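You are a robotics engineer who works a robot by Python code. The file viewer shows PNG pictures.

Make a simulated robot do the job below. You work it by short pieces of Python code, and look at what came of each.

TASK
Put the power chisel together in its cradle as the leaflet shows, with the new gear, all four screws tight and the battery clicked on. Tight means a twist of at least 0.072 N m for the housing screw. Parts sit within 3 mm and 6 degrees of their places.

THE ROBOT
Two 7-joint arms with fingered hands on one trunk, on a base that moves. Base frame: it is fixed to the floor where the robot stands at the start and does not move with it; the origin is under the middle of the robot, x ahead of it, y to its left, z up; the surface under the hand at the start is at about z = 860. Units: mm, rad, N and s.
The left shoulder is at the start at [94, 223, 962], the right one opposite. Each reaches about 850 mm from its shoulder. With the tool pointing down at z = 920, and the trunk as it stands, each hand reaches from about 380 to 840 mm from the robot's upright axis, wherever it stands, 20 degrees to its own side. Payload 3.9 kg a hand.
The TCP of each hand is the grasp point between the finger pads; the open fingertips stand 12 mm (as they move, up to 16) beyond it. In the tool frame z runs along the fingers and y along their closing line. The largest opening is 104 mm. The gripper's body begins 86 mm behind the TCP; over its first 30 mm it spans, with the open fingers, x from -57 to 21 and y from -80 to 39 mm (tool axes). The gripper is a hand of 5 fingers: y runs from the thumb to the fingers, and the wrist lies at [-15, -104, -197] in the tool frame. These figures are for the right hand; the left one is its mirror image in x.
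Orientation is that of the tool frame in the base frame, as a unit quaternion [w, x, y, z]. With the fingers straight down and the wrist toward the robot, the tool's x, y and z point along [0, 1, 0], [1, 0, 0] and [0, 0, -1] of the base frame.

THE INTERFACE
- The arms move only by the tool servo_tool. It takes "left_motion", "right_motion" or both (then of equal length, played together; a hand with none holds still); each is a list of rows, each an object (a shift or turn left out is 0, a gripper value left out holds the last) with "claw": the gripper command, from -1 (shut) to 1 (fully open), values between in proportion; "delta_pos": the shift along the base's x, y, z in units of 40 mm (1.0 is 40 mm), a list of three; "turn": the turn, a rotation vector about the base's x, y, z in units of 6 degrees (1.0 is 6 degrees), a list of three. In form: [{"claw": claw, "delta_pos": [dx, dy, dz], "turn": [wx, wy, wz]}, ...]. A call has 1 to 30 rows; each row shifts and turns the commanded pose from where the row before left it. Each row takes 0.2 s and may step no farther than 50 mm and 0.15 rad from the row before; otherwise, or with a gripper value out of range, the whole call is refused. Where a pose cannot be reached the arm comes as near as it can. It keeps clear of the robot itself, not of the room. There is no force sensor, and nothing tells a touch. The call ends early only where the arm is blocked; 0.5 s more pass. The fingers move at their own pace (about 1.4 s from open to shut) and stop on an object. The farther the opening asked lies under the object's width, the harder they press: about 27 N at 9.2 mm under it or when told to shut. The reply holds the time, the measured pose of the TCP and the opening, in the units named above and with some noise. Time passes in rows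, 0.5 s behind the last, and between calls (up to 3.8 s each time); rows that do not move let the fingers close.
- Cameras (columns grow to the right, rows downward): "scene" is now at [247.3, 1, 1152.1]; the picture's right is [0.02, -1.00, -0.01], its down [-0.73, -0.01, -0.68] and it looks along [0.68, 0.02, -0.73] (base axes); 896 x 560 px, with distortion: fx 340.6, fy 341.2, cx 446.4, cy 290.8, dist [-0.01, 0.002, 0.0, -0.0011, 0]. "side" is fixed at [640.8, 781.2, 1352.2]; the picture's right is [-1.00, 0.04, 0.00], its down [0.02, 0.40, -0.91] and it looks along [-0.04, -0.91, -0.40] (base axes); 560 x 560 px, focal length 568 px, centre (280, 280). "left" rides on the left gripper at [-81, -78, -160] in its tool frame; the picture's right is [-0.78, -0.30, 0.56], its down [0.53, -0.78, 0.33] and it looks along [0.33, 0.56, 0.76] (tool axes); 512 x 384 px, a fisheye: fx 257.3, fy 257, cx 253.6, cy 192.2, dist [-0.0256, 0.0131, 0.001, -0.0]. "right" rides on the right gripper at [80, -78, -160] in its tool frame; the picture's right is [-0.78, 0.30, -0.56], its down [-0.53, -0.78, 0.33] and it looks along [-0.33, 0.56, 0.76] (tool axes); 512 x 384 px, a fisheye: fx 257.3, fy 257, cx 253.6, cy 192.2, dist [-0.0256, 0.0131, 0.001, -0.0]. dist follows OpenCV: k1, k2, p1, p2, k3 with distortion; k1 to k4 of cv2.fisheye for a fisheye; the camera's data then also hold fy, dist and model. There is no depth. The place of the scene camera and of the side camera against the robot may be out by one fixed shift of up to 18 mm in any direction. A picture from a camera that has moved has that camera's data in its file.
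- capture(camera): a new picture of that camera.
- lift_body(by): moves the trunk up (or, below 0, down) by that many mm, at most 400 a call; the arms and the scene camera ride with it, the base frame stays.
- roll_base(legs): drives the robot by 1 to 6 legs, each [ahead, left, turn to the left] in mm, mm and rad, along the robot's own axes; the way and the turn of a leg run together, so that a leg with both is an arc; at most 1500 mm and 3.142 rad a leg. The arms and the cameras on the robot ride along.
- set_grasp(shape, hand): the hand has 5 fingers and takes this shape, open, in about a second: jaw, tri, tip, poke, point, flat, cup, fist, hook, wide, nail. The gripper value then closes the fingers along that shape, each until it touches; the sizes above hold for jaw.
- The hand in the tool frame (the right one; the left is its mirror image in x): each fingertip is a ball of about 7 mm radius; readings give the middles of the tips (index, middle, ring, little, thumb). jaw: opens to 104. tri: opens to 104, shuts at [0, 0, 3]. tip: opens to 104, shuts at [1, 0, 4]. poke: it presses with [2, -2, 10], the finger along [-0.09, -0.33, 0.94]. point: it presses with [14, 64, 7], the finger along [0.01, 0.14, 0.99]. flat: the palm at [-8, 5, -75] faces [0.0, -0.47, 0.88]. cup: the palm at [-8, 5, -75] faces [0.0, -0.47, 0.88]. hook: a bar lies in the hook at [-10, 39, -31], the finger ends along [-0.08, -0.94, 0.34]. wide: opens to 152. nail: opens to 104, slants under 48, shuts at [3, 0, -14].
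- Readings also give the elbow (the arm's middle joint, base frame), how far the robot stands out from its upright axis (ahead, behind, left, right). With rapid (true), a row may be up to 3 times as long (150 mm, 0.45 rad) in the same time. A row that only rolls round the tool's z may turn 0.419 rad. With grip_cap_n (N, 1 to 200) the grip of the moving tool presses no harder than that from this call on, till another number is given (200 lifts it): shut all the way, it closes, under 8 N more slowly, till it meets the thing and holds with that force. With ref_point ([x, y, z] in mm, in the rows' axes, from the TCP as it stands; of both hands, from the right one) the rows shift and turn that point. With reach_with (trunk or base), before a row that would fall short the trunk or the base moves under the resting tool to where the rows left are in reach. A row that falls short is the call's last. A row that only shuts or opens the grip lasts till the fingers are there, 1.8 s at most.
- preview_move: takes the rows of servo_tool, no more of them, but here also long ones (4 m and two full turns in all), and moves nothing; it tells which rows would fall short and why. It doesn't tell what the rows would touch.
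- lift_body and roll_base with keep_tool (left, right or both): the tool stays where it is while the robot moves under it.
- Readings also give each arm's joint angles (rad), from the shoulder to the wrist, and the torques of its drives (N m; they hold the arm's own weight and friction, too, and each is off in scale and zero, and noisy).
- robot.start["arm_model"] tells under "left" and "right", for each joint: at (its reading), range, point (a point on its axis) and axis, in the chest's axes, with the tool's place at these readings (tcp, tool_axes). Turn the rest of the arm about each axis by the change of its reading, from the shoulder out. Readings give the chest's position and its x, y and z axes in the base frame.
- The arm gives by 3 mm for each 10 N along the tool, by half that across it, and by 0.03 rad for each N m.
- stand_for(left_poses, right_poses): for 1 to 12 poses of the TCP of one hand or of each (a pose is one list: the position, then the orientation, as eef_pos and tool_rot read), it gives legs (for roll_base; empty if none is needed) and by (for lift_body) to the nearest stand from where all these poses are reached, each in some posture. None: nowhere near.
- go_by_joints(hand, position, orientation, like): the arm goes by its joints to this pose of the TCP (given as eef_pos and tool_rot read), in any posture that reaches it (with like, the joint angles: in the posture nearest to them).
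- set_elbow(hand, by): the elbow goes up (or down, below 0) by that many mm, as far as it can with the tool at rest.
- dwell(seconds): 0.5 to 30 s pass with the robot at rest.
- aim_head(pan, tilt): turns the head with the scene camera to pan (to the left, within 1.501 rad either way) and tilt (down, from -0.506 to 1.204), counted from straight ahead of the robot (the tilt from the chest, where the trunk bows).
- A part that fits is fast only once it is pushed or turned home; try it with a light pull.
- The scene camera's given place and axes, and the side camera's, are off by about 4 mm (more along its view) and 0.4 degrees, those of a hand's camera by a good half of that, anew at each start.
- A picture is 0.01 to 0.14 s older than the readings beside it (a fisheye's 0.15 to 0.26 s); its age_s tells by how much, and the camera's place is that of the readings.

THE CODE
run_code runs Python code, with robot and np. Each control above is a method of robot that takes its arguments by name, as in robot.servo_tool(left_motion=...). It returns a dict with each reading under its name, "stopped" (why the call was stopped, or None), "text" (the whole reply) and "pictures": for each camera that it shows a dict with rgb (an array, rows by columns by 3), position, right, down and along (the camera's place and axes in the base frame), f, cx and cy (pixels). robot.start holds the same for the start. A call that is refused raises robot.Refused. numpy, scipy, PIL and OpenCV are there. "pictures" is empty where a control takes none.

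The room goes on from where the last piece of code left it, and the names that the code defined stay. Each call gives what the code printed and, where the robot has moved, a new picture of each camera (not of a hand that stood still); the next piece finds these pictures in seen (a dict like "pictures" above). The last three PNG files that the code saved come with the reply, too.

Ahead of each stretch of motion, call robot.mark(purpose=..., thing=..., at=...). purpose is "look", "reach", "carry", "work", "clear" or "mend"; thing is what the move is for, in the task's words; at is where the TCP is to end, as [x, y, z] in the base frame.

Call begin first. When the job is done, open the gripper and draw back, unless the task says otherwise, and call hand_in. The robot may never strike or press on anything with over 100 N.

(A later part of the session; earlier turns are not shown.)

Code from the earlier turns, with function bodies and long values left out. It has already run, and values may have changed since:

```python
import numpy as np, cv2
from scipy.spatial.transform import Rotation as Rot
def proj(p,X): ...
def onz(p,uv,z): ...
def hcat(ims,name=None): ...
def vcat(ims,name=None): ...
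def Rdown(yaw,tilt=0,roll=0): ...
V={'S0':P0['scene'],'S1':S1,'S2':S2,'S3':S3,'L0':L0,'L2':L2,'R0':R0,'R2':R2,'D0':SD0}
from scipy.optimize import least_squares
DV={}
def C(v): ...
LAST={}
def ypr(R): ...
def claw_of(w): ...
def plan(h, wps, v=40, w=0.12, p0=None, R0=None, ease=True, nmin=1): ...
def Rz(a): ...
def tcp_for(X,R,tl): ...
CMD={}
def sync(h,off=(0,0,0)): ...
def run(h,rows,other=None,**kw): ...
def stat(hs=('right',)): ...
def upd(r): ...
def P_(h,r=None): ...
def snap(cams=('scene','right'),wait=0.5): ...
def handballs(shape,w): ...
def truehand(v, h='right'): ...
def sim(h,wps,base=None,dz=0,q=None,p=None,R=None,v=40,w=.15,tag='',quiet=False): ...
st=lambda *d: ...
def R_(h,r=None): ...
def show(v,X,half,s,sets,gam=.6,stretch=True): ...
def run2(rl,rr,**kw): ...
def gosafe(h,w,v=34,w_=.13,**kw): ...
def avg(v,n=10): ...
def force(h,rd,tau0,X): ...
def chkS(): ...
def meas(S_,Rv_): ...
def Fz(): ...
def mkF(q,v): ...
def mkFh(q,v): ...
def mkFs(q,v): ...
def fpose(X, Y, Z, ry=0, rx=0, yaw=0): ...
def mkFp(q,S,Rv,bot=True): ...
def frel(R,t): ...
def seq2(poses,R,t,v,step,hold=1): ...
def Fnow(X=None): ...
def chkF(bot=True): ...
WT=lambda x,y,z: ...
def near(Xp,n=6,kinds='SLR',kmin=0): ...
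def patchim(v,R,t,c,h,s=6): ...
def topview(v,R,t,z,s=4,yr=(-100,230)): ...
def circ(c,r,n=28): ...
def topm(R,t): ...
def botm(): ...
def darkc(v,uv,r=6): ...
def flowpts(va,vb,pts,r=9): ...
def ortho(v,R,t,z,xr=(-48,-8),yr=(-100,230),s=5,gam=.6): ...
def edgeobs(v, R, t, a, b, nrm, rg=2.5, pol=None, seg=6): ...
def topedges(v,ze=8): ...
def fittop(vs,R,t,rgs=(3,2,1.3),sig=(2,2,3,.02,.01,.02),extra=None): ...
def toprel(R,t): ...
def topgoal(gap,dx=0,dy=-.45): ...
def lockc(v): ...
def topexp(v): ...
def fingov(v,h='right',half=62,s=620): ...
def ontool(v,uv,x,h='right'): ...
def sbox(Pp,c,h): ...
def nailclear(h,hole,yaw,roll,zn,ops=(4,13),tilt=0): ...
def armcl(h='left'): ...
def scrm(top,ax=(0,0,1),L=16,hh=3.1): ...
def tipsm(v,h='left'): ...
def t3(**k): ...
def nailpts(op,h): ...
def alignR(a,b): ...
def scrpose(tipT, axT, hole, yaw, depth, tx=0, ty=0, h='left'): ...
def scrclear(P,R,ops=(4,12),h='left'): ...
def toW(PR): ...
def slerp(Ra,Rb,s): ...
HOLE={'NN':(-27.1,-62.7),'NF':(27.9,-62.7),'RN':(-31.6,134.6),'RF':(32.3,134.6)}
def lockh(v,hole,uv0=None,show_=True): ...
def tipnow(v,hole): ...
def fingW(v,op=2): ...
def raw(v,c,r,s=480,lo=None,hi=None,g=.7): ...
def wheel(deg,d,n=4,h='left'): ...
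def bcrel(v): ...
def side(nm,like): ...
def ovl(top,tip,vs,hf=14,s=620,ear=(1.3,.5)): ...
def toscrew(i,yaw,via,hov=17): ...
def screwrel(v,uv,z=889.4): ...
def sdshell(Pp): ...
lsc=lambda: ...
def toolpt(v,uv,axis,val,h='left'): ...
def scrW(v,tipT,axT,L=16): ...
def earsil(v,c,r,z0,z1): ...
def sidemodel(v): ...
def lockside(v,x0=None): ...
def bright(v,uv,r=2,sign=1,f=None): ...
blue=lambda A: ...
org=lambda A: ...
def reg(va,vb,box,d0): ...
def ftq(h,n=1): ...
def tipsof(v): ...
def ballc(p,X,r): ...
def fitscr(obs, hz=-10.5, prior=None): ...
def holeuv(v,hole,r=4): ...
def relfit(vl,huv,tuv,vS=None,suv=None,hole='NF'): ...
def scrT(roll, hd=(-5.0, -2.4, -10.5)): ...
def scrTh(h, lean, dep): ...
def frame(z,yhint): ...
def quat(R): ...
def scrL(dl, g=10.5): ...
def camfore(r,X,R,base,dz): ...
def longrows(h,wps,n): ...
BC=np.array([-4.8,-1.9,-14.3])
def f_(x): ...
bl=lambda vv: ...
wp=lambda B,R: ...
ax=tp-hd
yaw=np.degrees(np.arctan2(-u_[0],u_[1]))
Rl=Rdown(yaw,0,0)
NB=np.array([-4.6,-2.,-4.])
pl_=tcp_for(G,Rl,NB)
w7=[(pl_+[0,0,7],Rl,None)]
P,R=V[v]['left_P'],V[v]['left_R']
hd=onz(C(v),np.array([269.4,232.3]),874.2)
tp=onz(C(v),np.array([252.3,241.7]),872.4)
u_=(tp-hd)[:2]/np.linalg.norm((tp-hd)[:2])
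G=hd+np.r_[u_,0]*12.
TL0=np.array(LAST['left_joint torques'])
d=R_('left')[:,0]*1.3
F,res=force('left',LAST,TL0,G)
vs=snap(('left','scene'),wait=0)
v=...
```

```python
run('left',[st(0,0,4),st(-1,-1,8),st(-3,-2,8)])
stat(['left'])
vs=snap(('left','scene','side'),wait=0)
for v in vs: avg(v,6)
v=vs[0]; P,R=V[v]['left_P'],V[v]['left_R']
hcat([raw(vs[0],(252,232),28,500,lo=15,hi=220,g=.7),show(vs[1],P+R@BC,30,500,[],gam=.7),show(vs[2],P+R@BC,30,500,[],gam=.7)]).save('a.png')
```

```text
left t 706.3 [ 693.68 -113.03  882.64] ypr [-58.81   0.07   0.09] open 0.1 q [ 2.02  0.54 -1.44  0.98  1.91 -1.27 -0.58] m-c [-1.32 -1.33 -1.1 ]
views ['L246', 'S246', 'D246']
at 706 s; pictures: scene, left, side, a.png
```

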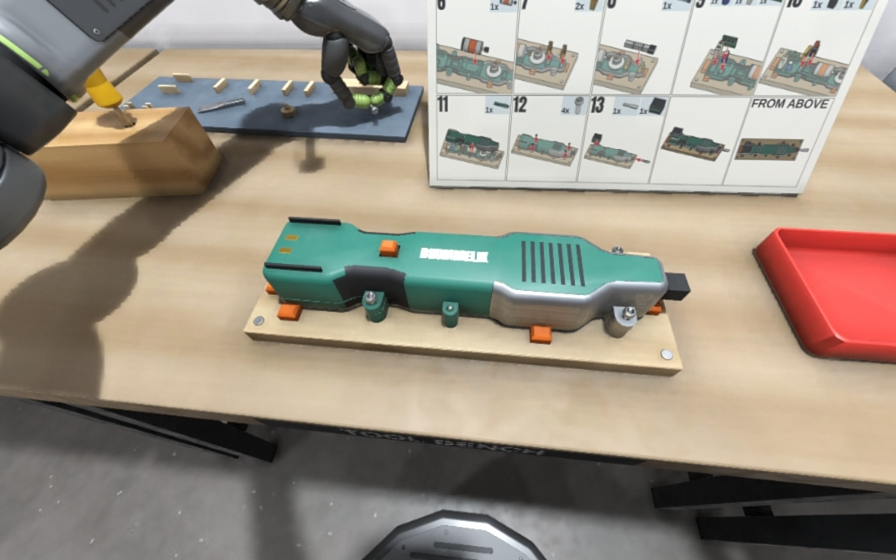

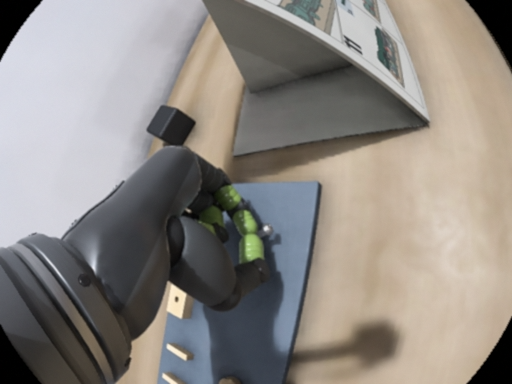

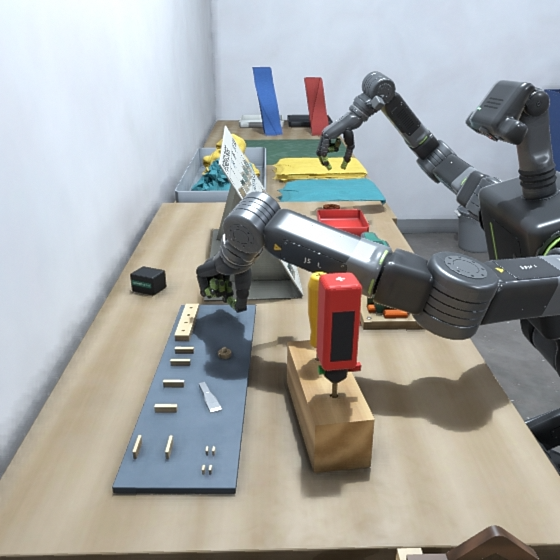

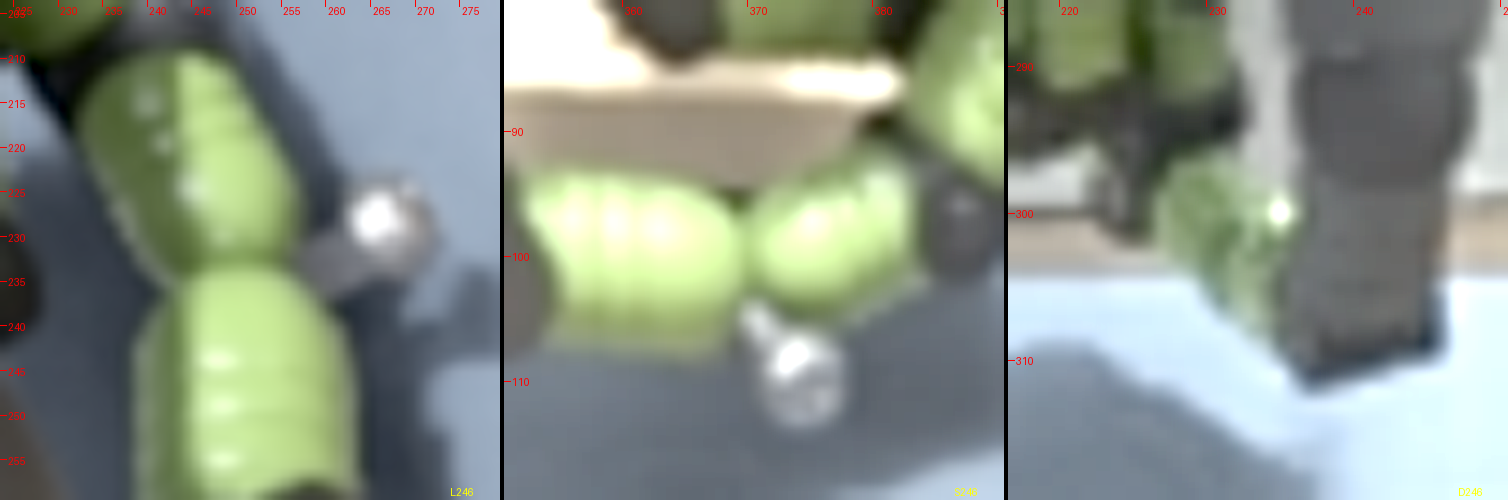

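```python
lockc('S246'); DV.pop('L246',None); v='L246'; P,R=V[v]['left_P'],V[v]['left_R']
# S offset from the pinch point (balls touching)
ds=np.array([369.6,99.])-proj(C('S246'),P+R@BC); print('S offset',ds)
hT=R.T@(t3(L246=(266.7,229.2),S246=np.array([374.3,109.8])-ds)-P); print('head',hT)
print('shank',R.T@(t3(L246=(258.5,234.3),S246=np.array([370.6,105.])-ds)-P))
aT=hT-np.array([-4.6,-2.2,-8.5]); aT/=np.linalg.norm(aT); print(aT)
qL=np.array(LAST['left_joint angles'])
for Qc in((520,-230,990),(520,-250,1010),(535,-230,1000)):
  for az in(-25,-10,5):
    Rg=frame(Rz(az)@np.array([0,-1.,0]),Rz(az)@np.array([1,0,0.])); Rg=alignR(Rg@aT,[0,0,1])@Rg; Pg=tcp_for(Qc,Rg,hT)
    w8=[(np.array([640,-105,935.]),slerp(R,Rg,.2),None),(np.array([560,-150,985.]),slerp(R,Rg,.65),None),(Pg,Rg,None)]
    sim('left',w8,tag=str((Qc,az)))
```

```text
S246 2 holes; px before [ 0.   0.  -0.2 -0. ] after [ 0.  0. -0.  0.]
[-0.02  0.01  0.07 -0.    0.   -0.  ]
S offset [-1.47 -1.25]
head [-14.36  -1.14  -3.78]
shank [-9.04 -3.54 -8.37]
[-0.9   0.1   0.43]
((520, -230, 990), -25) rows 14 ikerr 0.000 margin (0.0, 5, 10) {'ydrv': (-28, 'fore', 6), 'rdrv': (31, 'fore', 6), 'leafL': (15, 'little', 12), 'block': (-14, 'fore', 10), 'tool': (27, 'palm', 13)} q [ 1.06  0.69 -0.75  1.8   2.86 -0.51  0.13] elbow [282. 146. 783.]
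((520, -230, 990), -10) rows 14 ikerr 0.000 margin (0.0, 5, 10) {'ydrv': (-27, 'fore', 5), 'rdrv': (31, 'fore', 5), 'leafL': (24, 'little', 12), 'block': (-1, 'fore', 9), 'tool': (-11, 'palm', 13)} q [ 0.96  0.71 -0.7   1.99  2.86 -0.17 -0.01] elbow [259. 153. 769.]
((520, -230, 990), 5) rows 15 ikerr 0.000 margin (0.0, 5, 12) {'ydrv': (-21, 'fore', 5), 'rdrv': (34, 'fore', 5), 'leafL': (31, 'little', 14), 'block': (16, 'fore', 9), 'tool': (-50, 'palm', 14)} q [ 0.85  0.65 -0.65  2.15  2.82  0.17 -0.16] elbow [243. 138. 743.]
((520, -250, 1010), -25) rows 14 ikerr 0.000 margin (0.0, 5, 10) {'ydrv': (-28, 'fore', 6), 'rdrv': (31, 'fore', 6), 'leafL': (20, 'little', 12), 'block': (-10, 'fore', 9), 'tool': (18, 'fore', 13)} q [ 1.14  0.66 -0.8   1.82  2.86 -0.44  0.15] elbow [298. 139. 794.]
((520, -250, 1010), -10) rows 14 ikerr 0.000 margin (0.0, 5, 10) {'ydrv': (-27, 'fore', 5), 'rdrv': (31, 'fore', 5), 'leafL': (25, 'little', 12), 'block': (3, 'fore', 9), 'tool': (-24, 'fore', 13)} q [ 1.05  0.69 -0.77  2.01  2.86 -0.08  0.02] elbow [279. 146. 781.]
((520, -250, 1010), 5) rows 15 ikerr 0.000 margin (0.01, 5, 12) {'ydrv': (-21, 'fore', 5), 'rdrv': (34, 'fore', 5), 'leafL': (33, 'little', 13), 'block': (17, 'fore', 8), 'tool': (-67, 'palm', 14)} q [ 0.96  0.64 -0.74  2.16  2.79  0.27 -0.11] elbow [269. 133. 758.]
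((535, -230, 1000), -25) rows 14 ikerr 0.000 margin (0.0, 5, 10) {'ydrv': (-28, 'fore', 6), 'rdrv': (31, 'fore', 6), 'leafL': (10, 'little', 12), 'block': (-14, 'fore', 10), 'tool': (42, 'palm', 13)} q [ 1.11  0.67 -0.76  1.75  2.86 -0.53  0.15] elbow [293. 141. 791.]
((535, -230, 1000), -10) rows 14 ikerr 0.000 margin (0.0, 5, 10) {'ydrv': (-27, 'fore', 5), 'rdrv': (31, 'fore', 5), 'leafL': (17, 'little', 13), 'block': (-1, 'fore', 9), 'tool': (2, 'palm', 13)} q [ 1.02  0.7  -0.72  1.94  2.86 -0.18  0.02] elbow [272. 150. 778.]
((535, -230, 1000), 5) rows 15 ikerr 0.000 margin (0.0, 5, 12) {'ydrv': (-21, 'fore', 5), 'rdrv': (34, 'fore', 5), 'leafL': (23, 'little', 14), 'block': (16, 'fore', 9), 'tool': (-42, 'fore', 14)} q [ 0.92  0.66 -0.67  2.1   2.82  0.17 -0.13] elbow [258. 139. 754.]
at 706 s; pictures: none, as the robot has not moved
```

```python
hT=np.array([-14.8,-1.2,-4.8]); aT=hT-np.array([-4.6,-2.2,-8.3]); aT/=np.linalg.norm(aT)
def giver(az,dn,ph=0):
    z=Rz(az)@np.array([0,-np.cos(np.radians(dn)),-np.sin(np.radians(dn))]); y=Rz(az)@np.array([1,0,0.]); Rg=frame(z,y)
    return Rot.from_rotvec(z*np.radians(ph)).as_matrix()@Rg
for Qc in((510,-270,975),(510,-290,990)):
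  for az,dn,ph in((0,25,0),(-10,25,0),(0,35,0),(0,25,-15),(0,25,15),(10,30,0)):
    Rg=giver(az,dn,ph); Pg=tcp_for(Qc,Rg,hT)
    w8=[(np.array([660,-110,925.]),R,None),(np.array([545,-150,965.]),slerp(R,Rg,.15),None),(np.array([510,-230,985.]),slerp(R,Rg,.55),None),(Pg,Rg,None)]
    sim('left',w8,tag=str((Qc,az,dn,ph,(Rg@aT).round(2))))
```

```text
((510, -270, 975), 0, 25, 0, array([ 0.09, -0.69,  0.72])) rows 13 ikerr 0.000 margin (0.33, 4, 12) {'ydrv': (43, 'fore', 0), 'leafL': (31, 'tips', 3), 'tool': (37, 'palm', 12)} q [ 2.03  0.93 -1.52  2.18  1.04 -0.58  2.07] elbow [300. 199. 998.]
((510, -270, 975), -10, 25, 0, array([-0.03, -0.7 ,  0.72])) rows 13 ikerr 0.000 margin (0.45, 4, 12) {'ydrv': (42, 'fore', 0), 'leafL': (28, 'tips', 3), 'tool': (46, 'tips', 12)} q [ 2.07  0.93 -1.58  2.06  1.53 -0.43  1.53] elbow [ 299.  199. 1004.]
((510, -270, 975), 0, 35, 0, array([ 0.09, -0.8 ,  0.59])) rows 13 ikerr 0.000 margin (0.36, 4, 12) {'ydrv': (42, 'fore', 0), 'leafL': (28, 'tips', 3), 'tool': (45, 'tips', 12)} q [ 2.15  0.88 -1.55  2.15  1.21 -0.73  1.9 ] elbow [ 306.  188. 1025.]
((510, -270, 975), 0, 25, -15, array([ 0.33, -0.67,  0.67])) rows 14 ikerr 0.000 margin (0.34, 4, 13) {'ydrv': (43, 'fore', 0), 'leafL': (31, 'tips', 3), 'tool': (41, 'palm', 13)} q [ 2.17  0.89 -1.59  2.17  1.23 -0.72  2.22] elbow [ 303.  190. 1028.]
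((510, -270, 975), 0, 25, 15, array([-0.15, -0.69,  0.71])) rows 13 ikerr 0.000 margin (0.35, 4, 12) {'ydrv': (42, 'fore', 0), 'leafL': (28, 'tips', 3), 'tool': (28, 'palm', 12)} q [ 1.88  0.95 -1.43  2.16  0.92 -0.43  1.85] elbow [297. 203. 968.]
((510, -270, 975), 10, 30, 0, array([ 0.22, -0.72,  0.65])) rows 14 ikerr 0.000 margin (0.25, 4, 13) {'ydrv': (42, 'fore', 0), 'leafL': (29, 'tips', 3), 'tool': (37, 'palm', 13)} q [ 2.08  0.87 -1.5   2.26  0.9  -0.88  2.29] elbow [ 312.  185. 1013.]
((510, -290, 990), 0, 25, 0, array([ 0.09, -0.69,  0.72])) rows 13 ikerr 0.000 margin (0.35, 4, 12) {'ydrv': (43, 'fore', 0), 'leafL': (31, 'tips', 3), 'tool': (50, 'palm', 12)} q [ 2.07  0.86 -1.52  2.16  1.03 -0.62  2.12] elbow [ 314.  184. 1010.]
((510, -290, 990), -10, 25, 0, array([-0.03, -0.7 ,  0.72])) rows 13 ikerr 0.000 margin (0.47, 4, 12) {'ydrv': (42, 'fore', 0), 'leafL': (28, 'tips', 3), 'tool': (57, 'tips', 12)} q [ 2.11  0.87 -1.59  2.04  1.47 -0.44  1.63] elbow [ 311.  185. 1017.]
((510, -290, 990), 0, 35, 0, array([ 0.09, -0.8 ,  0.59])) rows 13 ikerr 0.000 margin (0.39, 4, 12) {'ydrv': (42, 'fore', 0), 'leafL': (28, 'tips', 3), 'tool': (57, 'tips', 12)} q [ 2.19  0.81 -1.55  2.12  1.22 -0.76  1.95] elbow [ 318.  172. 1039.]
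((510, -290, 990), 0, 25, -15, array([ 0.33, -0.67,  0.67])) rows 14 ikerr 0.000 margin (0.37, 4, 13) {'ydrv': (43, 'fore', 0), 'leafL': (31, 'tips', 3), 'tool': (53, 'palm', 13)} q [ 2.21  0.82 -1.58  2.14  1.23 -0.74  2.27] elbow [ 315.  174. 1041.]
((510, -290, 990), 0, 25, 15, array([-0.15, -0.69,  0.71])) rows 13 ikerr 0.000 margin (0.37, 4, 12) {'ydrv': (42, 'fore', 0), 'leafL': (28, 'tips', 3), 'tool': (41, 'palm', 12)} q [ 1.92  0.88 -1.43  2.14  0.9  -0.48  1.91] elbow [313. 189. 977.]
((510, -290, 990), 10, 30, 0, array([ 0.22, -0.72,  0.65])) rows 14 ikerr 0.000 margin (0.28, 4, 13) {'ydrv': (42, 'fore', 0), 'leafL': (29, 'tips', 3), 'tool': (51, 'palm', 13)} q [ 2.13  0.79 -1.49  2.23  0.92 -0.92  2.33] elbow [ 326.  168. 1026.]
at 706 s; pictures: none, as the robot has not moved
```

```python
Qc=np.array([505,-262,985.]); Rg=giver(-8,21); Pg=tcp_for(Qc,Rg,hT); aW=Rg@aT; print(aW)
w8=[(np.array([660,-108,925.]),R,None),(np.array([545,-140,965.]),slerp(R,Rg,.15),None),(np.array([505,-225,990.]),slerp(R,Rg,.55),None),(Pg,Rg,None)]
sim('left',w8)
TB=np.array([0.6,-0.5,3.2])  # middle between the right hand's balls in shape tip
def recv(aW,Rg): return frame(-aW,np.cross(Rg[:,1],aW)*np.sign(np.cross(Rg[:,1],aW)[1]))
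Rr_=recv(aW,Rg); print(ypr(Rr_)); Pr=tcp_for(Qc+aW*38,Rr_,TB); R0r=CMD['right'][1]
w9=[(np.array([450,-560,1030.]),slerp(R0r,Rr_,.5),claw_of(22)),(Pr+aW*30,Rr_,None),(Pr,Rr_,None)]
q=sim('right',w9); q=sim('right',[(Pr-aW*38,Rr_,None)],q=q)
def tipclear(P,R,w=6):
    B=handballs('tip',w); Cn=np.array([P+R@b[0] for b in B]); r=np.array([b[1] for b in B]); d=sdshell(Cn)-r; k=d.argmin(); return round(float(d[k]),1),np.round(B[k][0]).tolist()
tT=TB+[0,0,18.]; a_=np.array([0,0,-1.])
for yaw in(80,85,90,95,100): print(yaw,[tipclear(*scrpose(tT,a_,HOLE['RF'],yaw,dp,tx,ty),w=w) for dp,tx,ty,w in((4,0,0,8),(4,4,0,8),(4,4,-3,8),(4,4,0,14),(7,4,0,8))])
X,Rf=toW(scrpose(tT,a_,HOLE['RF'],88,4,4,0)); sim('right',[(Pr+[0,0,10],Rr_,None),(X+[10,-10,50],Rf,None),(X,Rf,None)],q=q)
```

```text
(rl, rr, **kw)
[ 0.   -0.65  0.76]
 rows 13 ikerr 0.000 margin (0.4, 4, 12) {'ydrv': (42, 'fore', 0), 'leafL': (37, 'tips', 3), 'tool': (44, 'palm', 12)} q [ 2.07  0.97 -1.6   2.11  1.43 -0.37  1.67] elbow [ 288.  208. 1003.]
[ 82.   -39.94   5.3 ]
 rows 13 ikerr 0.000 margin (0.36, 6, 0) {} q [ 1.88  0.76 -1.15  1.7   2.4  -0.84 -0.62] elbow [ 335. -709.  974.]
 rows 1 ikerr 0.000 margin (0.51, 5, 0) {} q [ 1.84  0.72 -1.19  1.73  2.35 -0.76 -0.63] elbow [ 342. -700.  963.]
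80 [(-0.6, [0.0, -22.0, -12.0]), (1.1, [0.0, -22.0, -12.0]), (0.1, [0.0, -22.0, -12.0]), (-0.1, [0.0, -21.0, -6.0]), (-0.6, [0.0, -22.0, -12.0])]
85 [(0.8, [0.0, -22.0, -12.0]), (2.2, [1.0, 16.0, -9.0]), (1.5, [0.0, -22.0, -12.0]), (0.9, [1.0, 19.0, -9.0]), (0.9, [0.0, -22.0, -12.0])]
90 [(-0.4, [1.0, 16.0, -9.0]), (1.1, [1.0, 16.0, -9.0]), (2.2, [1.0, 16.0, -9.0]), (-0.4, [1.0, 19.0, -9.0]), (0.0, [1.0, 16.0, -9.0])]
95 [(-1.3, [1.0, 16.0, -9.0]), (0.1, [1.0, 16.0, -9.0]), (1.3, [1.0, 16.0, -9.0]), (-1.5, [1.0, 19.0, -9.0]), (-1.1, [1.0, 16.0, -9.0])]
100 [(-2.3, [1.0, 16.0, -9.0]), (-0.8, [1.0, 16.0, -9.0]), (0.4, [1.0, 16.0, -9.0]), (-2.6, [1.0, 19.0, -9.0]), (-2.0, [1.0, 16.0, -9.0])]
 rows 8 ikerr 0.000 margin (0.47, 5, 0) {'tool': (-9, 'tips', 7)} q [ 2.23  0.31 -1.55  1.66  2.1  -1.04 -0.17] elbow [ 382. -579. 1076.]
at 706 s; pictures: none, as the robot has not moved
```

```python
LEAN=8
def recv(aW,Rg,lean=LEAN):
    y=np.cross(Rg[:,1],aW); y*=np.sign(y[1]); R_0=frame(-aW,y)
    for s in(1,-1):
        R1=Rot.from_rotvec(R_0[:,1]*np.radians(s*lean)).as_matrix()@R_0
        if (R1.T@aW)[0]>=0: return R1
Rr_=recv(aW,Rg); Pr=tcp_for(Qc+aW*34,Rr_,TB); print(ypr(Rr_),Rr_.T@aW)
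robot.mark(purpose='mend',thing='housing screw 4',at=[float(a) for a in Pg])
upd(robot.set_grasp(shape='tip',hand='right')); sync('right'); R0r=CMD['right'][1]
w9=[(np.array([450,-560,1030.]),slerp(R0r,Rr_,.5),claw_of(20)),(Pr+aW*40,Rr_,None),(Pr,Rr_,None)]
rl=plan('left',w8,26,.12,p0=CMD['left'][0],R0=CMD['left'][1]); rr=plan('right',w9,30,.11,p0=CMD['right'][0],R0=R0r); print(len(rl),len(rr))
n=max(len(rl),len(rr)); rl2=rl+[st(0,0,0)]*(n-len(rl)); rr2=[st(0,0,0)]*(n-len(rr))+rr
r=robot.preview_move(left_motion=rl2,right_motion=rr2); print(r['text'][:200]); assert r['text'].startswith('every')
run2(rl2,rr2); stat(['left','right']); print(LAST['left_elbow'],LAST['right_elbow'],LAST['right_fingertips'])
vs=snap(('left','right','scene','side'),wait=0.5)
for v in vs: avg(v,6)
Qn=P_('left')+R_('left')@hT
vcat([hcat([show(v,Qn+aW*12,38,560,[],gam=.7) for v in vs[:2]]),hcat([show(v,Qn+aW*12,38,560,[],gam=.7) for v in vs[2:]])]).save('a.png')
```

```text
[ 82.   -39.94  13.3 ] [ 0.14 -0.   -0.99]
19 19
every row is in reach
left fingertips at the last pose, as now bent (base frame): [[511.0, -251.0, 978.0], [510.0, -206.0, 982.0], [510.0, -193.0, 969.0], [510.0, -184.0, 959.0], [497.0, -248.0, 977.0
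left t 712.3 [ 504.94 -262.43  968.16] ypr [ -8.09  -0.03 -68.73] open 0.1 q [ 2.08  0.98 -1.61  2.12  1.41 -0.37  1.69] m-c [-1.36 -1.07 -1.31]
right t 712.3 [ 506.83 -284.97 1012.8 ] ypr [ 82.16 -40.08  13.25] open 19.4 q [ 1.84  0.69 -1.13  1.59  2.49 -0.96 -0.67] m-c [ 0.65  0.68 -0.76]
[284.4, 208.9, 1010.3] [346.3, -695.9, 967.3] [[0.6, 16.1, 3.9], [-8.2, -4.1, -47.2], [-24.4, -6.7, -54.2], [-35.8, -7.5, -62.0], [0.0, -17.0, 2.5]]
views ['L247', 'R247', 'S247', 'D247']
at 713 s; pictures: scene, right, left, side, a.png
```

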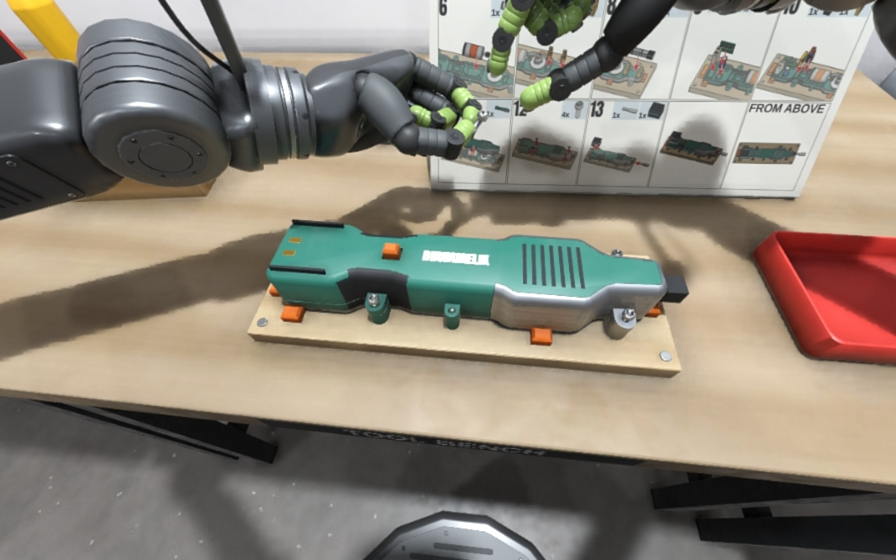

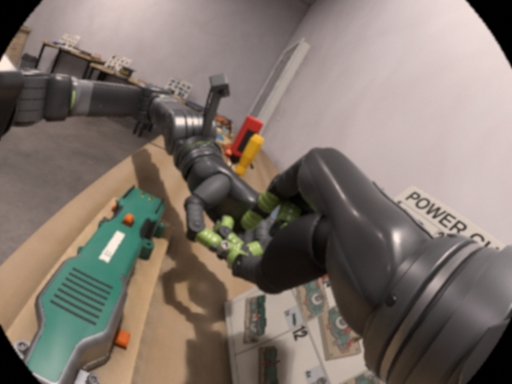

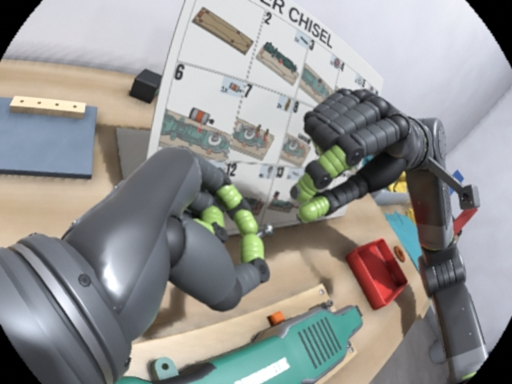

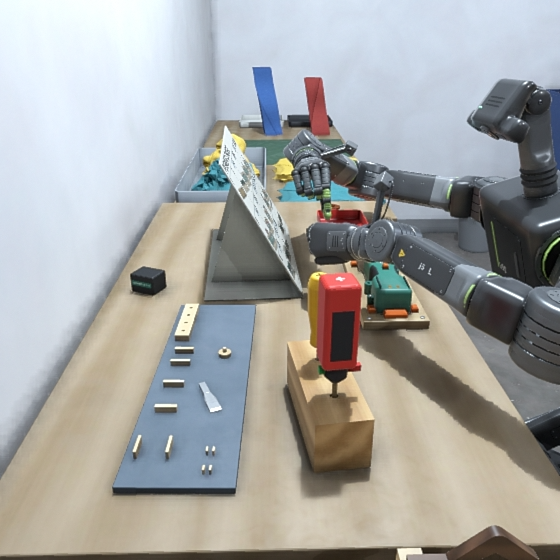

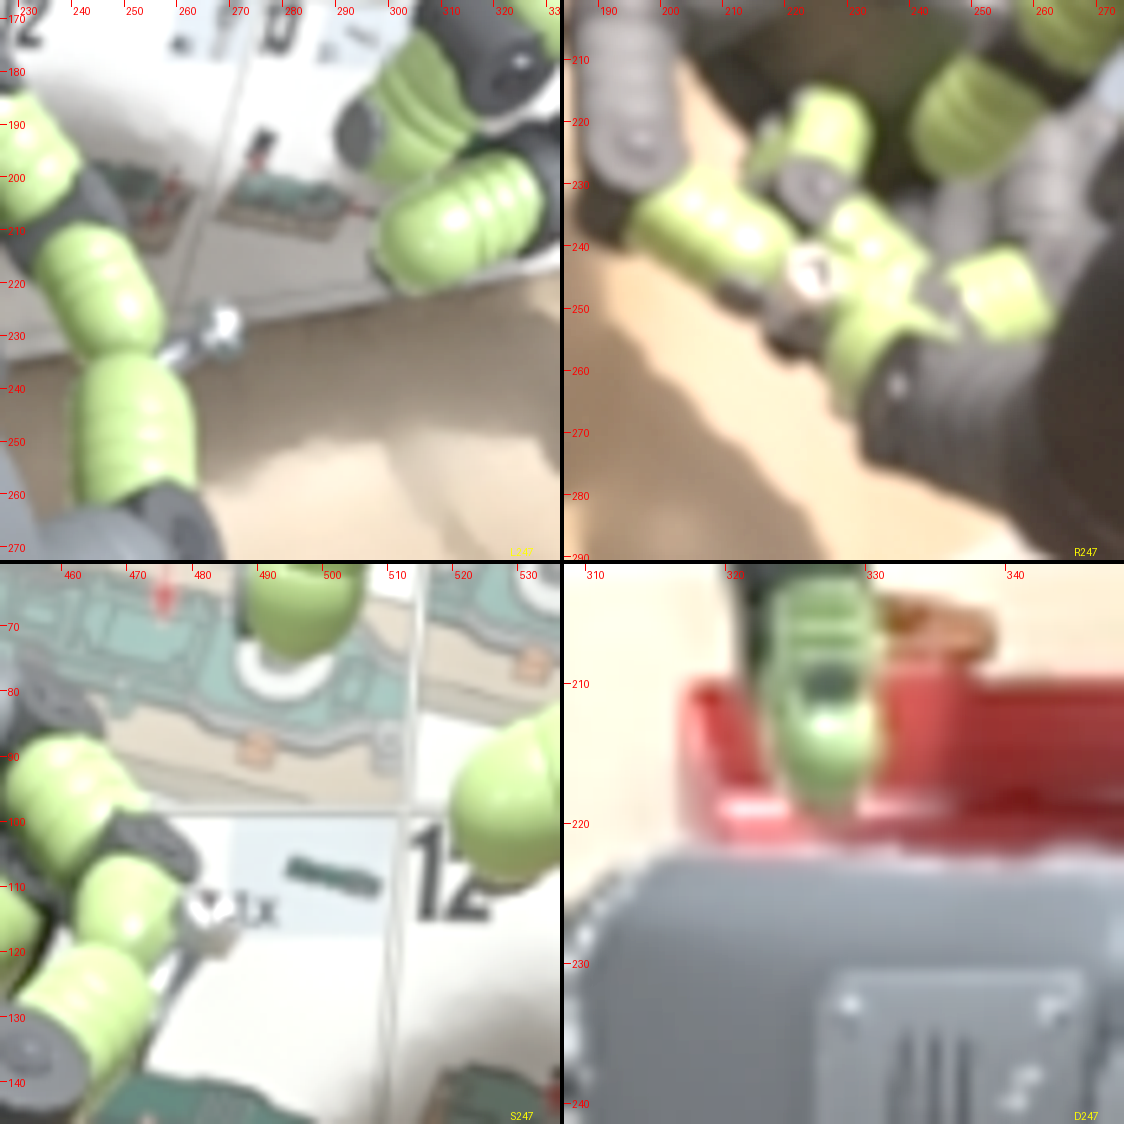

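```python
for v in('L247','R247','S247'): avg(v,14)
vcat([hcat([raw('L247',(264,230),13,500,lo=20,hi=255,g=1),raw('R247',(222,249),14,500,lo=20,hi=255,g=1),raw('S247',(479,120),15,500,lo=20,hi=255,g=1.2)]),
 hcat([raw('L247',(305,202),24,500,lo=20,hi=255,g=.8),raw('R247',(241,240),32,500,lo=20,hi=255,g=.8),raw('S247',(513,84),32,500,lo=20,hi=255,g=.9)])]).save('a.png')
for v in('L247','R247','S247'): DV.pop(v,None)
Pr_,Rr2=V['R247']['right_P'],V['R247']['right_R']; Pl_,Rl2=V['L247']['left_P'],V['L247']['left_R']
iR=np.array([0.6,16.1,3.7]); tR=np.array([0,-17.,2.5])
for v in('L247','R247','S247'): print(v,'idx',proj(C(v),Pr_+Rr2@iR),'thumb',proj(C(v),Pr_+Rr2@tR),'head',proj(C(v),Pl_+Rl2@hT))
```

```text
L247 idx [302.23 192.44] thumb [307.54 211.56] head [266.16 228.29]
R247 idx [249.22 221.46] thumb [237.32 257.75] head [225.27 249.18]
S247 idx [497.22  63.41] thumb [528.78  95.27] head [483.94 116.21]
at 713 s; pictures: a.png
```

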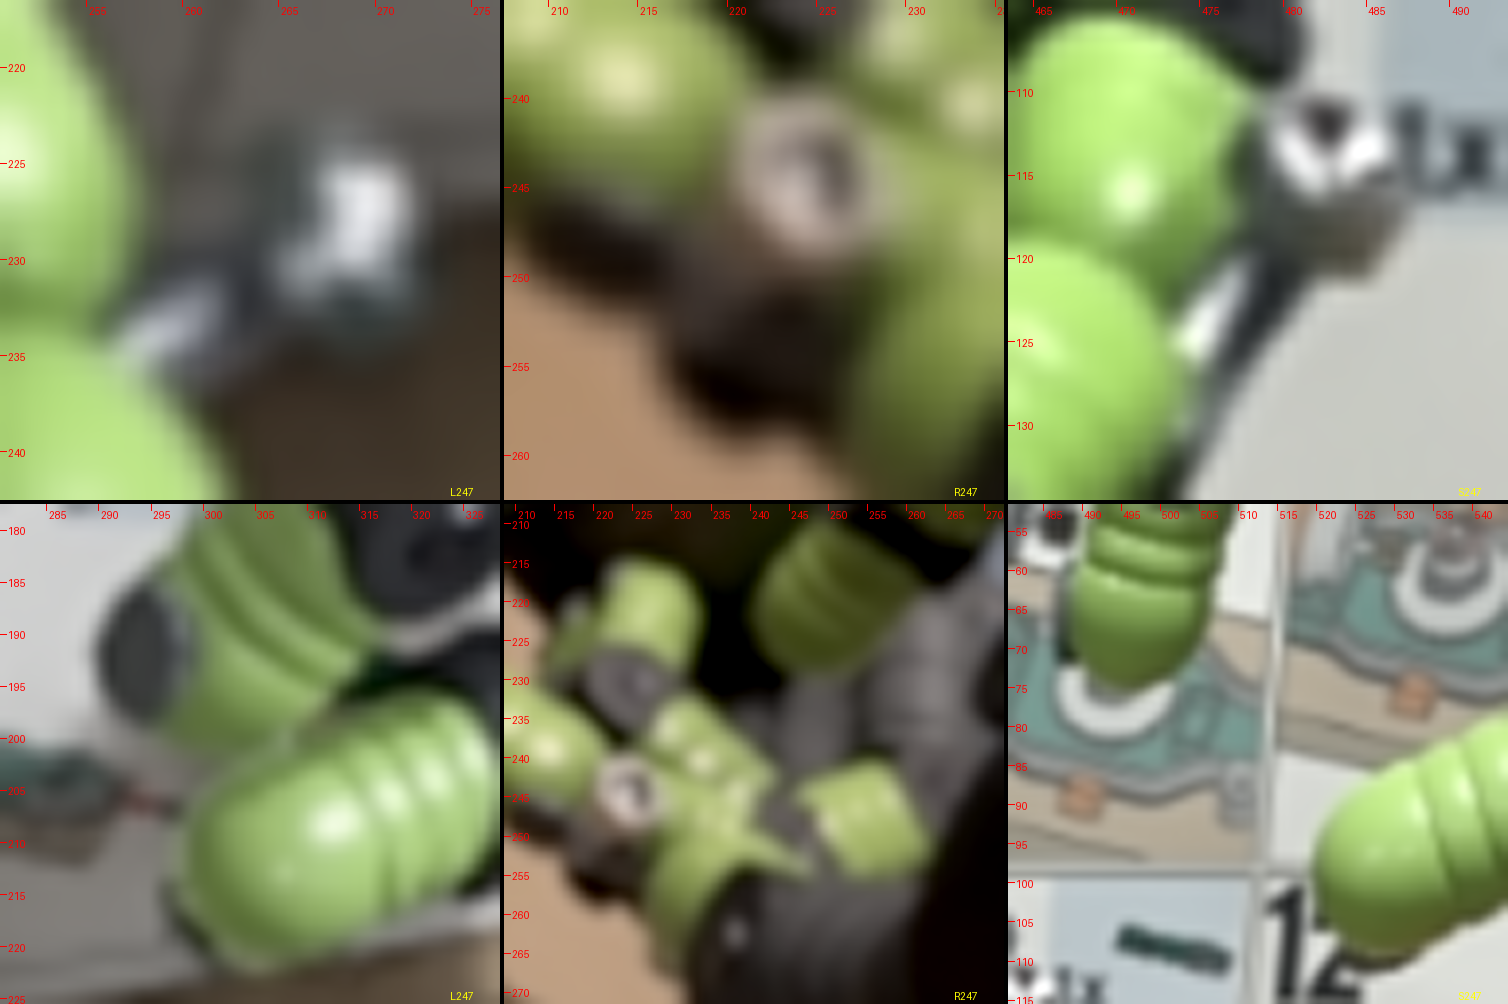

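```python
def bundle(obs,X0,pri=None,sp=2.,sr=.004):
    # obs: {view:{name:(u,v,sigma)}}; X0: {name:start}; free shift and turn of each camera with priors
    vs_=list(obs); ns=list(X0); ps_=np.array([sp]*3+[sr]*3)
    def f(x):
        r=[]; X={n:np.array(X0[n])+x[3*i:3*i+3] for i,n in enumerate(ns)}; y=x[3*len(ns):]
        for j,v in enumerate(vs_):
            DV[v]=y[6*j:6*j+6]*ps_
            for n,o in obs[v].items(): r+=list((proj(C(v),X[n])-o[:2])/o[2])
        if pri: r+=list(pri(X))
        return np.r_[r,y]
    s=least_squares(f,np.zeros(3*len(ns)+6*len(vs_)),jac='3-point'); r=f(s.x); print('res',r[:-6*len(vs_)].round(1))
    return {n:np.array(X0[n])+s.x[3*i:3*i+3] for i,n in enumerate(ns)}
obs={'L247':dict(H=(267.8,228.7,.4),I=(301.5,193.2,.7),T=(307.3,211.8,.5)),'R247':dict(H=(223.8,245,.4),I=(248.6,221,.5),T=(236.3,258,.8)),'S247':dict(H=(482.2,115.7,.4),I=(496.3,66.8,.5),T=(528.8,99.5,.5))}
X=bundle(obs,dict(H=Pl_+Rl2@hT,I=Pr_+Rr2@iR,T=Pr_+Rr2@tR))
M=(X['I']+X['T'])/2; print('I-T',Rr2.T@(X['I']-X['T']),'H-M (tool)',Rr2.T@(X['H']-M))
Pt,Rt=truehand('R247','right'); print('in right tool: I',Rt.T@(X['I']-Pt),'T',Rt.T@(X['T']-Pt),'H',Rt.T@(X['H']-Pt))
Pt,Rt=truehand('L247','left'); print('in left tool: H',Rt.T@(X['H']-Pt))
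# axis from the shank's lines in L and S
def plane(v,a,b):
    p=C(v); o=p['position']; A=onz(p,np.array(a,float),900.)-o; B=onz(p,np.array(b,float),900.)-o; n=np.cross(A,B); return n/np.linalg.norm(n)
ax=np.cross(plane('L247',(257,235.3),(267.8,228.7)),plane('S247',(475.2,128),(482.2,115.7))); ax/=np.linalg.norm(ax); ax*=np.sign(ax[2]); print('axis',ax,'right tool',Rr2.T@ax,'left tool',Rl2.T@ax)
sc=scrm(X['H']+2*ax,ax,hh=4)
hcat([show(v,X['H'],16,500,[((255,0,0),sc+[np.array([X['H']-s*ax for s in np.arange(0,18,.5)])])],gam=.8) for v in obs]).save('a.png')
```

```text
res [ 0.3 -0.3 -0.1 -0.5 -0.3  0.8  0.7 -0.5 -0.7  0.2 -0.2  0.7 -0.1  1.   0.1 -0.2  0.  -1. ]
I-T [ 0.7  34.14  1.43] H-M (tool) [-0.13  0.98 31.91]
in right tool: I [ 1.29 16.2   4.19] T [  0.6  -17.94   2.74] H [ 0.84  0.1  35.37]
in left tool: H [-17.13  -3.46  -7.41]
axis [-0.01 -0.44  0.9 ] right tool [ 0.18  0.24 -0.95] left tool [-1.    0.05  0.08]
at 713 s; pictures: a.png
```

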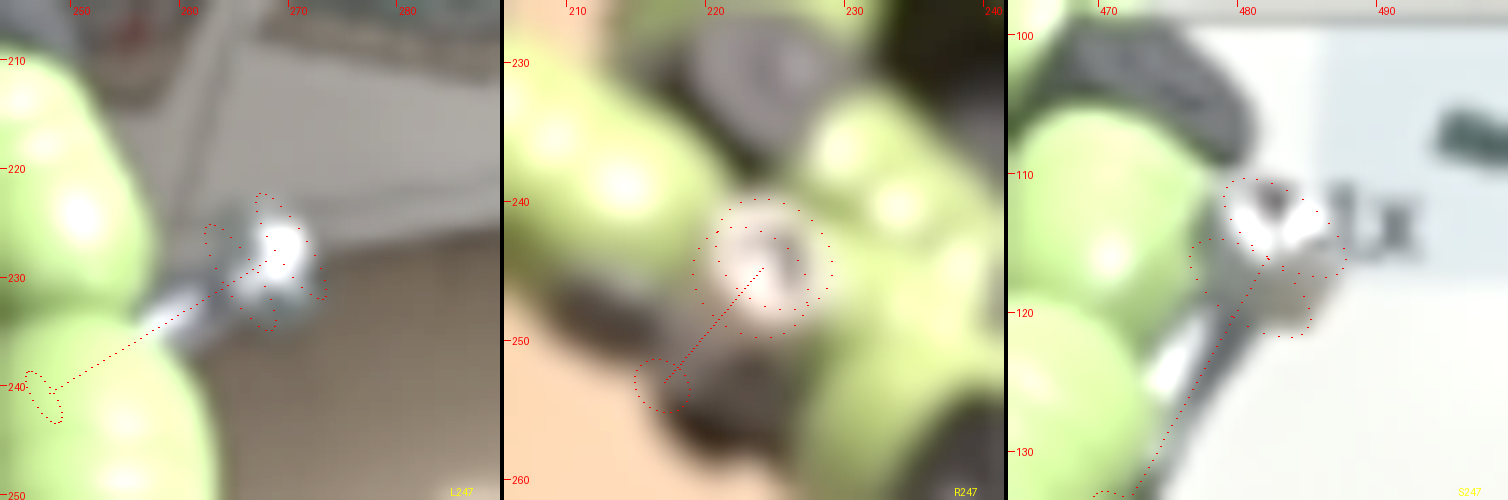

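```python
aWt=ax.copy(); aTr=np.array([.15,.04,-.988]); aTr/=np.linalg.norm(aTr)
Rr3=alignR(Rr2@aTr,aWt)@Rr2; MT=np.array([1.0,-.6,3.5])
# command by differences, so that the pinch's middle goes from M to 4 mm short of the head
Mc=CMD['right'][0]+CMD['right'][1]@MT; Rc3=Rr3@Rr2.T@CMD['right'][1]; tgtM=Mc+(X['H']+aWt*4.5-M)
w=[(tcp_for(tgtM+aWt*16,Rc3,MT),Rc3,claw_of(17)),(tcp_for(tgtM,Rc3,MT),Rc3,None)]
robot.mark(purpose='mend',thing='housing screw 4',at=[float(a) for a in w[-1][0]])
TR0=np.array(LAST['right_joint torques']); gosafe('right',w,v=9,w_=.1)
vs=snap(('left','right','scene'),wait=0.5)
for v in vs: avg(v,10)
stat(['left','right']); print(LAST['right_fingertips'])
vcat([hcat([show(v,X['H'],24,500,[],gam=.8) for v in vs])]).save('a.png')
Pr_,Rr2=V[vs[1]]['right_P'],V[vs[1]]['right_R']; Pl_,Rl2=V[vs[0]]['left_P'],V[vs[0]]['left_R']; iR=np.array([1.3,14.7,4.2]); tR=np.array([.6,-16.4,2.8]); hT=np.array([-17.1,-3.5,-7.4])
for v in vs: print(v,'idx',proj(C(v),Pr_+Rr2@iR),'thumb',proj(C(v),Pr_+Rr2@tR),'head',proj(C(v),Pl_+Rl2@hT))
```

```text
rows 6 err [-0.37  2.72 -1.  ] [-0.05 -0.08  0.19] meas-cmd [-0.37  2.72 -1.  ] [-0.05 -0.08  0.19]
views ['L248', 'R248', 'S248']
left t 714.8 [ 504.81 -262.27  968.18] ypr [ -8.09  -0.02 -68.75] open 0.1 q [ 2.08  0.98 -1.61  2.12  1.41 -0.37  1.69] m-c [-1.49 -0.91 -1.28]
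right t 714.8 [ 501.55 -262.92  993.87] ypr [ 83.15 -28.15  10.76] open 19.7 q [ 1.96  0.62 -1.24  1.58  2.35 -1.01 -0.52] m-c [-0.24  2.55 -0.89]
[[0.6, 15.3, 4.3], [-8.9, -3.5, -47.0], [-25.3, -7.6, -56.2], [-35.8, -7.5, -62.0], [0.0, -16.5, 2.7]]
L248 idx [262.78 222.07] thumb [281.21 231.76] head [267.92 228.66]
R248 idx [247.69 222.62] thumb [236.74 256.76] head [241.67 242.08]
S248 idx [465.53  99.86] thumb [500.09 119.51] head [481.74 113.66]
at 715 s; pictures: scene, right, side, a.png
```

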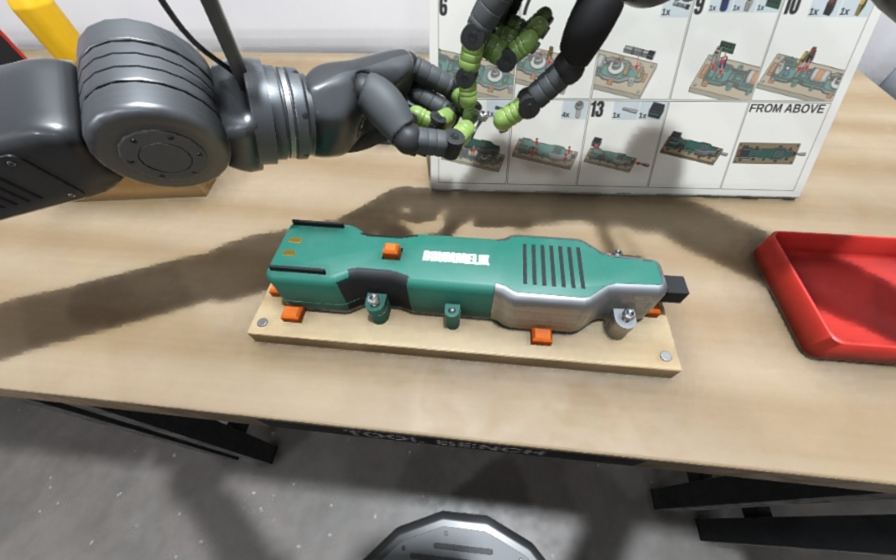

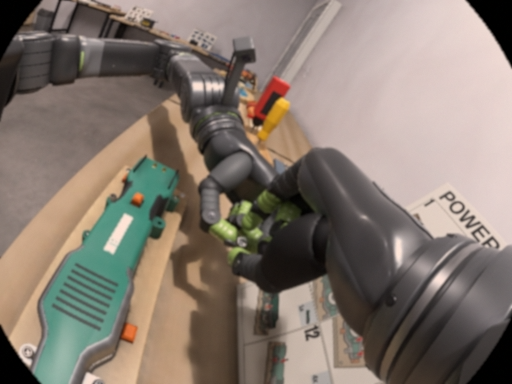

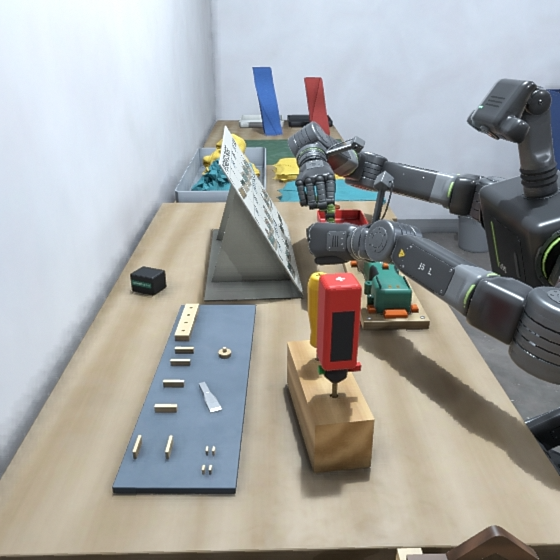

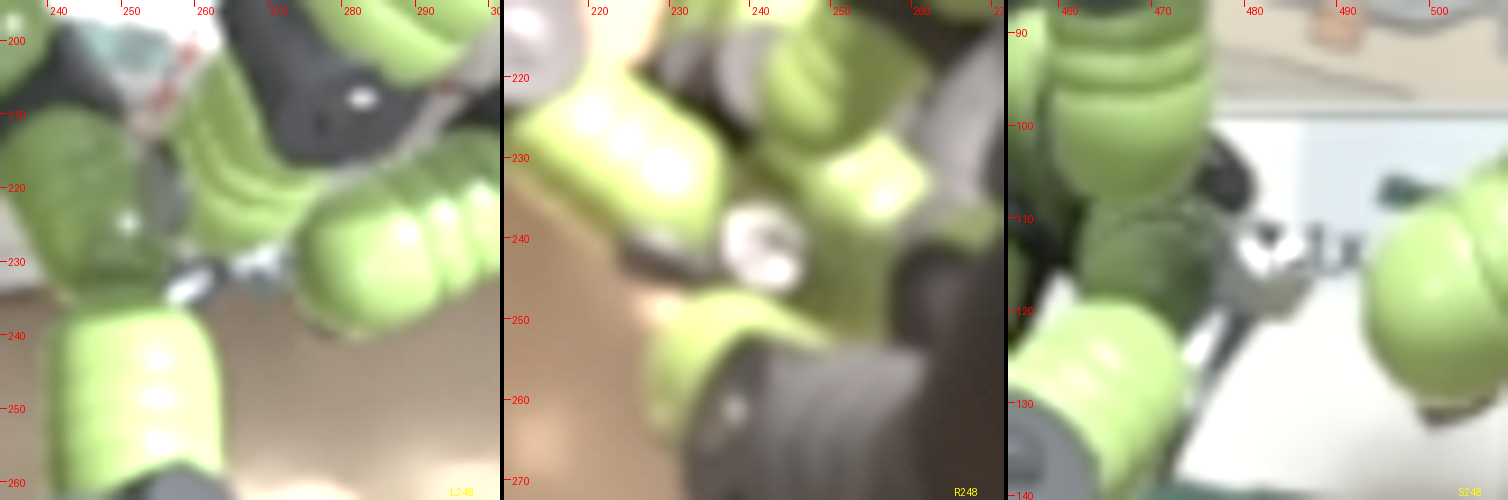

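```python
vcat([hcat([raw('L248',(272,226),22,500,lo=20,hi=255,g=1),raw('R248',(241,240),26,500,lo=20,hi=255,g=1),raw('S248',(484,112),28,500,lo=20,hi=255,g=1.1)]),
      hcat([raw('L248',(266,230),10,500,lo=20,hi=255,g=1),raw('R248',(241,241),10,500,lo=20,hi=255,g=1),raw('S248',(481,117),10,500,lo=20,hi=255,g=1.1)])]).save('a.png')
print(reg('S247','S248',(478,112,487,122),(0,0)))
```

```text
(array([ 0.02, -0.09,  0.93, 22.8 ]), np.float64(7.637749480468276))
at 715 s; pictures: a.png
```

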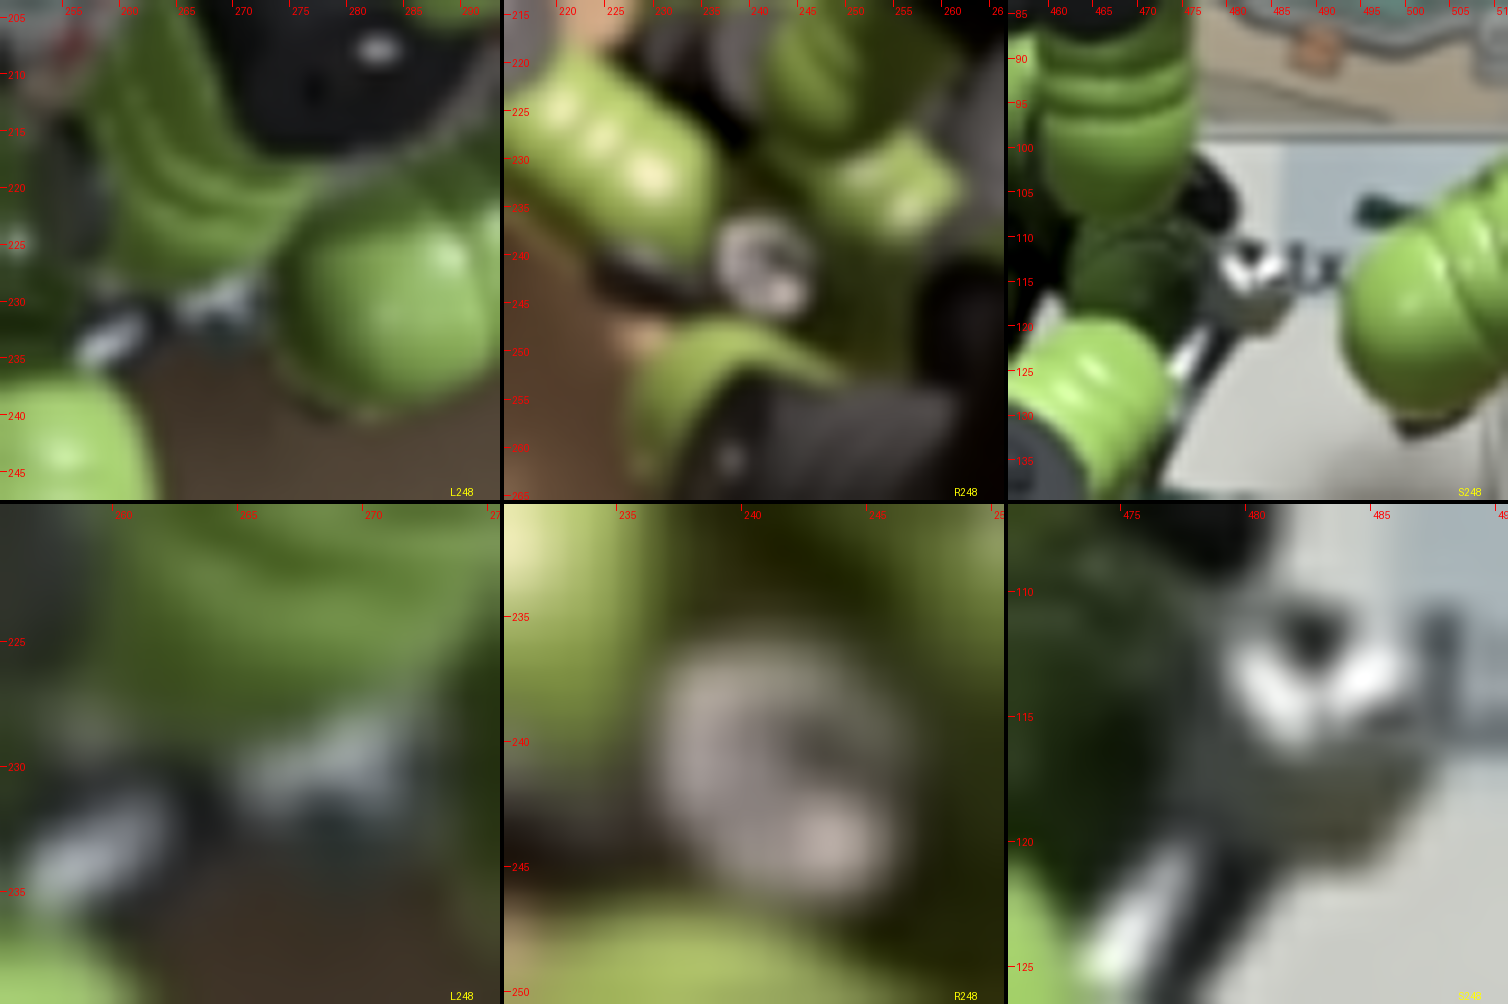

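```python
obs={'L248':dict(H=(267.8,228.7,.4),I=(263.2,220.4,.7),T=(283,230.1,.5)),'R248':dict(H=(241.5,241.1,.3),I=(249.2,221.3,.5),T=(237.3,256.7,.6)),'S248':dict(H=(482.2,115.6,.4),I=(467.7,99.8,.5),T=(502,120.5,.5))}
X=bundle(obs,dict(H=Pl_+Rl2@hT,I=Pr_+Rr2@iR,T=Pr_+Rr2@tR))
M=(X['I']+X['T'])/2; print('I-T',Rr2.T@(X['I']-X['T']),'H-M (tool)',Rr2.T@(X['H']-M))
Pt,Rt=truehand('R248','right'); print('in right tool: I',Rt.T@(X['I']-Pt),'T',Rt.T@(X['T']-Pt),'H',Rt.T@(X['H']-Pt))
for k in V:
    rd=V[k].get('rd')
    if rd and k[0]=='R' and rd.get('right_shape')=='tip': print(k,rd['right_opening'],np.array(rd['right_fingertips'])[[0,4]].ravel())
```

```text
res [-0.1 -0.2  0.9 -0.7 -0.6  0.8 -0.1 -0.1 -0.2  0.6  0.3 -0.3  0.2  0.1 -0.9  0.3  0.7 -0.5]
I-T [ 0.34 31.78  1.38] H-M (tool) [-1.47 -0.5   4.96]
in right tool: I [ 1.41 15.04  2.09] T [  1.07 -16.74   0.74] H [-0.23 -1.35  6.38]
R20 97.5 [  1.7  57.8   1.7   0.2 -59.    1.8]
R21 39.2 [  0.1  27.4   3.6   0.2 -28.3   3.4]
R22 29.9 [  0.5  22.2   3.8   0.7 -22.5   3.7]
R23 19.3 [  0.4  14.6   3.4  -0.1 -14.    1.8]
R24 18.8 [  0.1  16.6   3.5  -0.3 -14.4   2.3]
R25 0.4 [ 2.3  5.5  3.2 -0.4 -4.6  2.8]
R247 19.4 [  0.6  16.1   3.9   0.  -17.    2.5]
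R248 19.7 [  0.6  15.3   4.3   0.  -16.5   2.7]
at 715 s; pictures: none, as the robot has not moved
```

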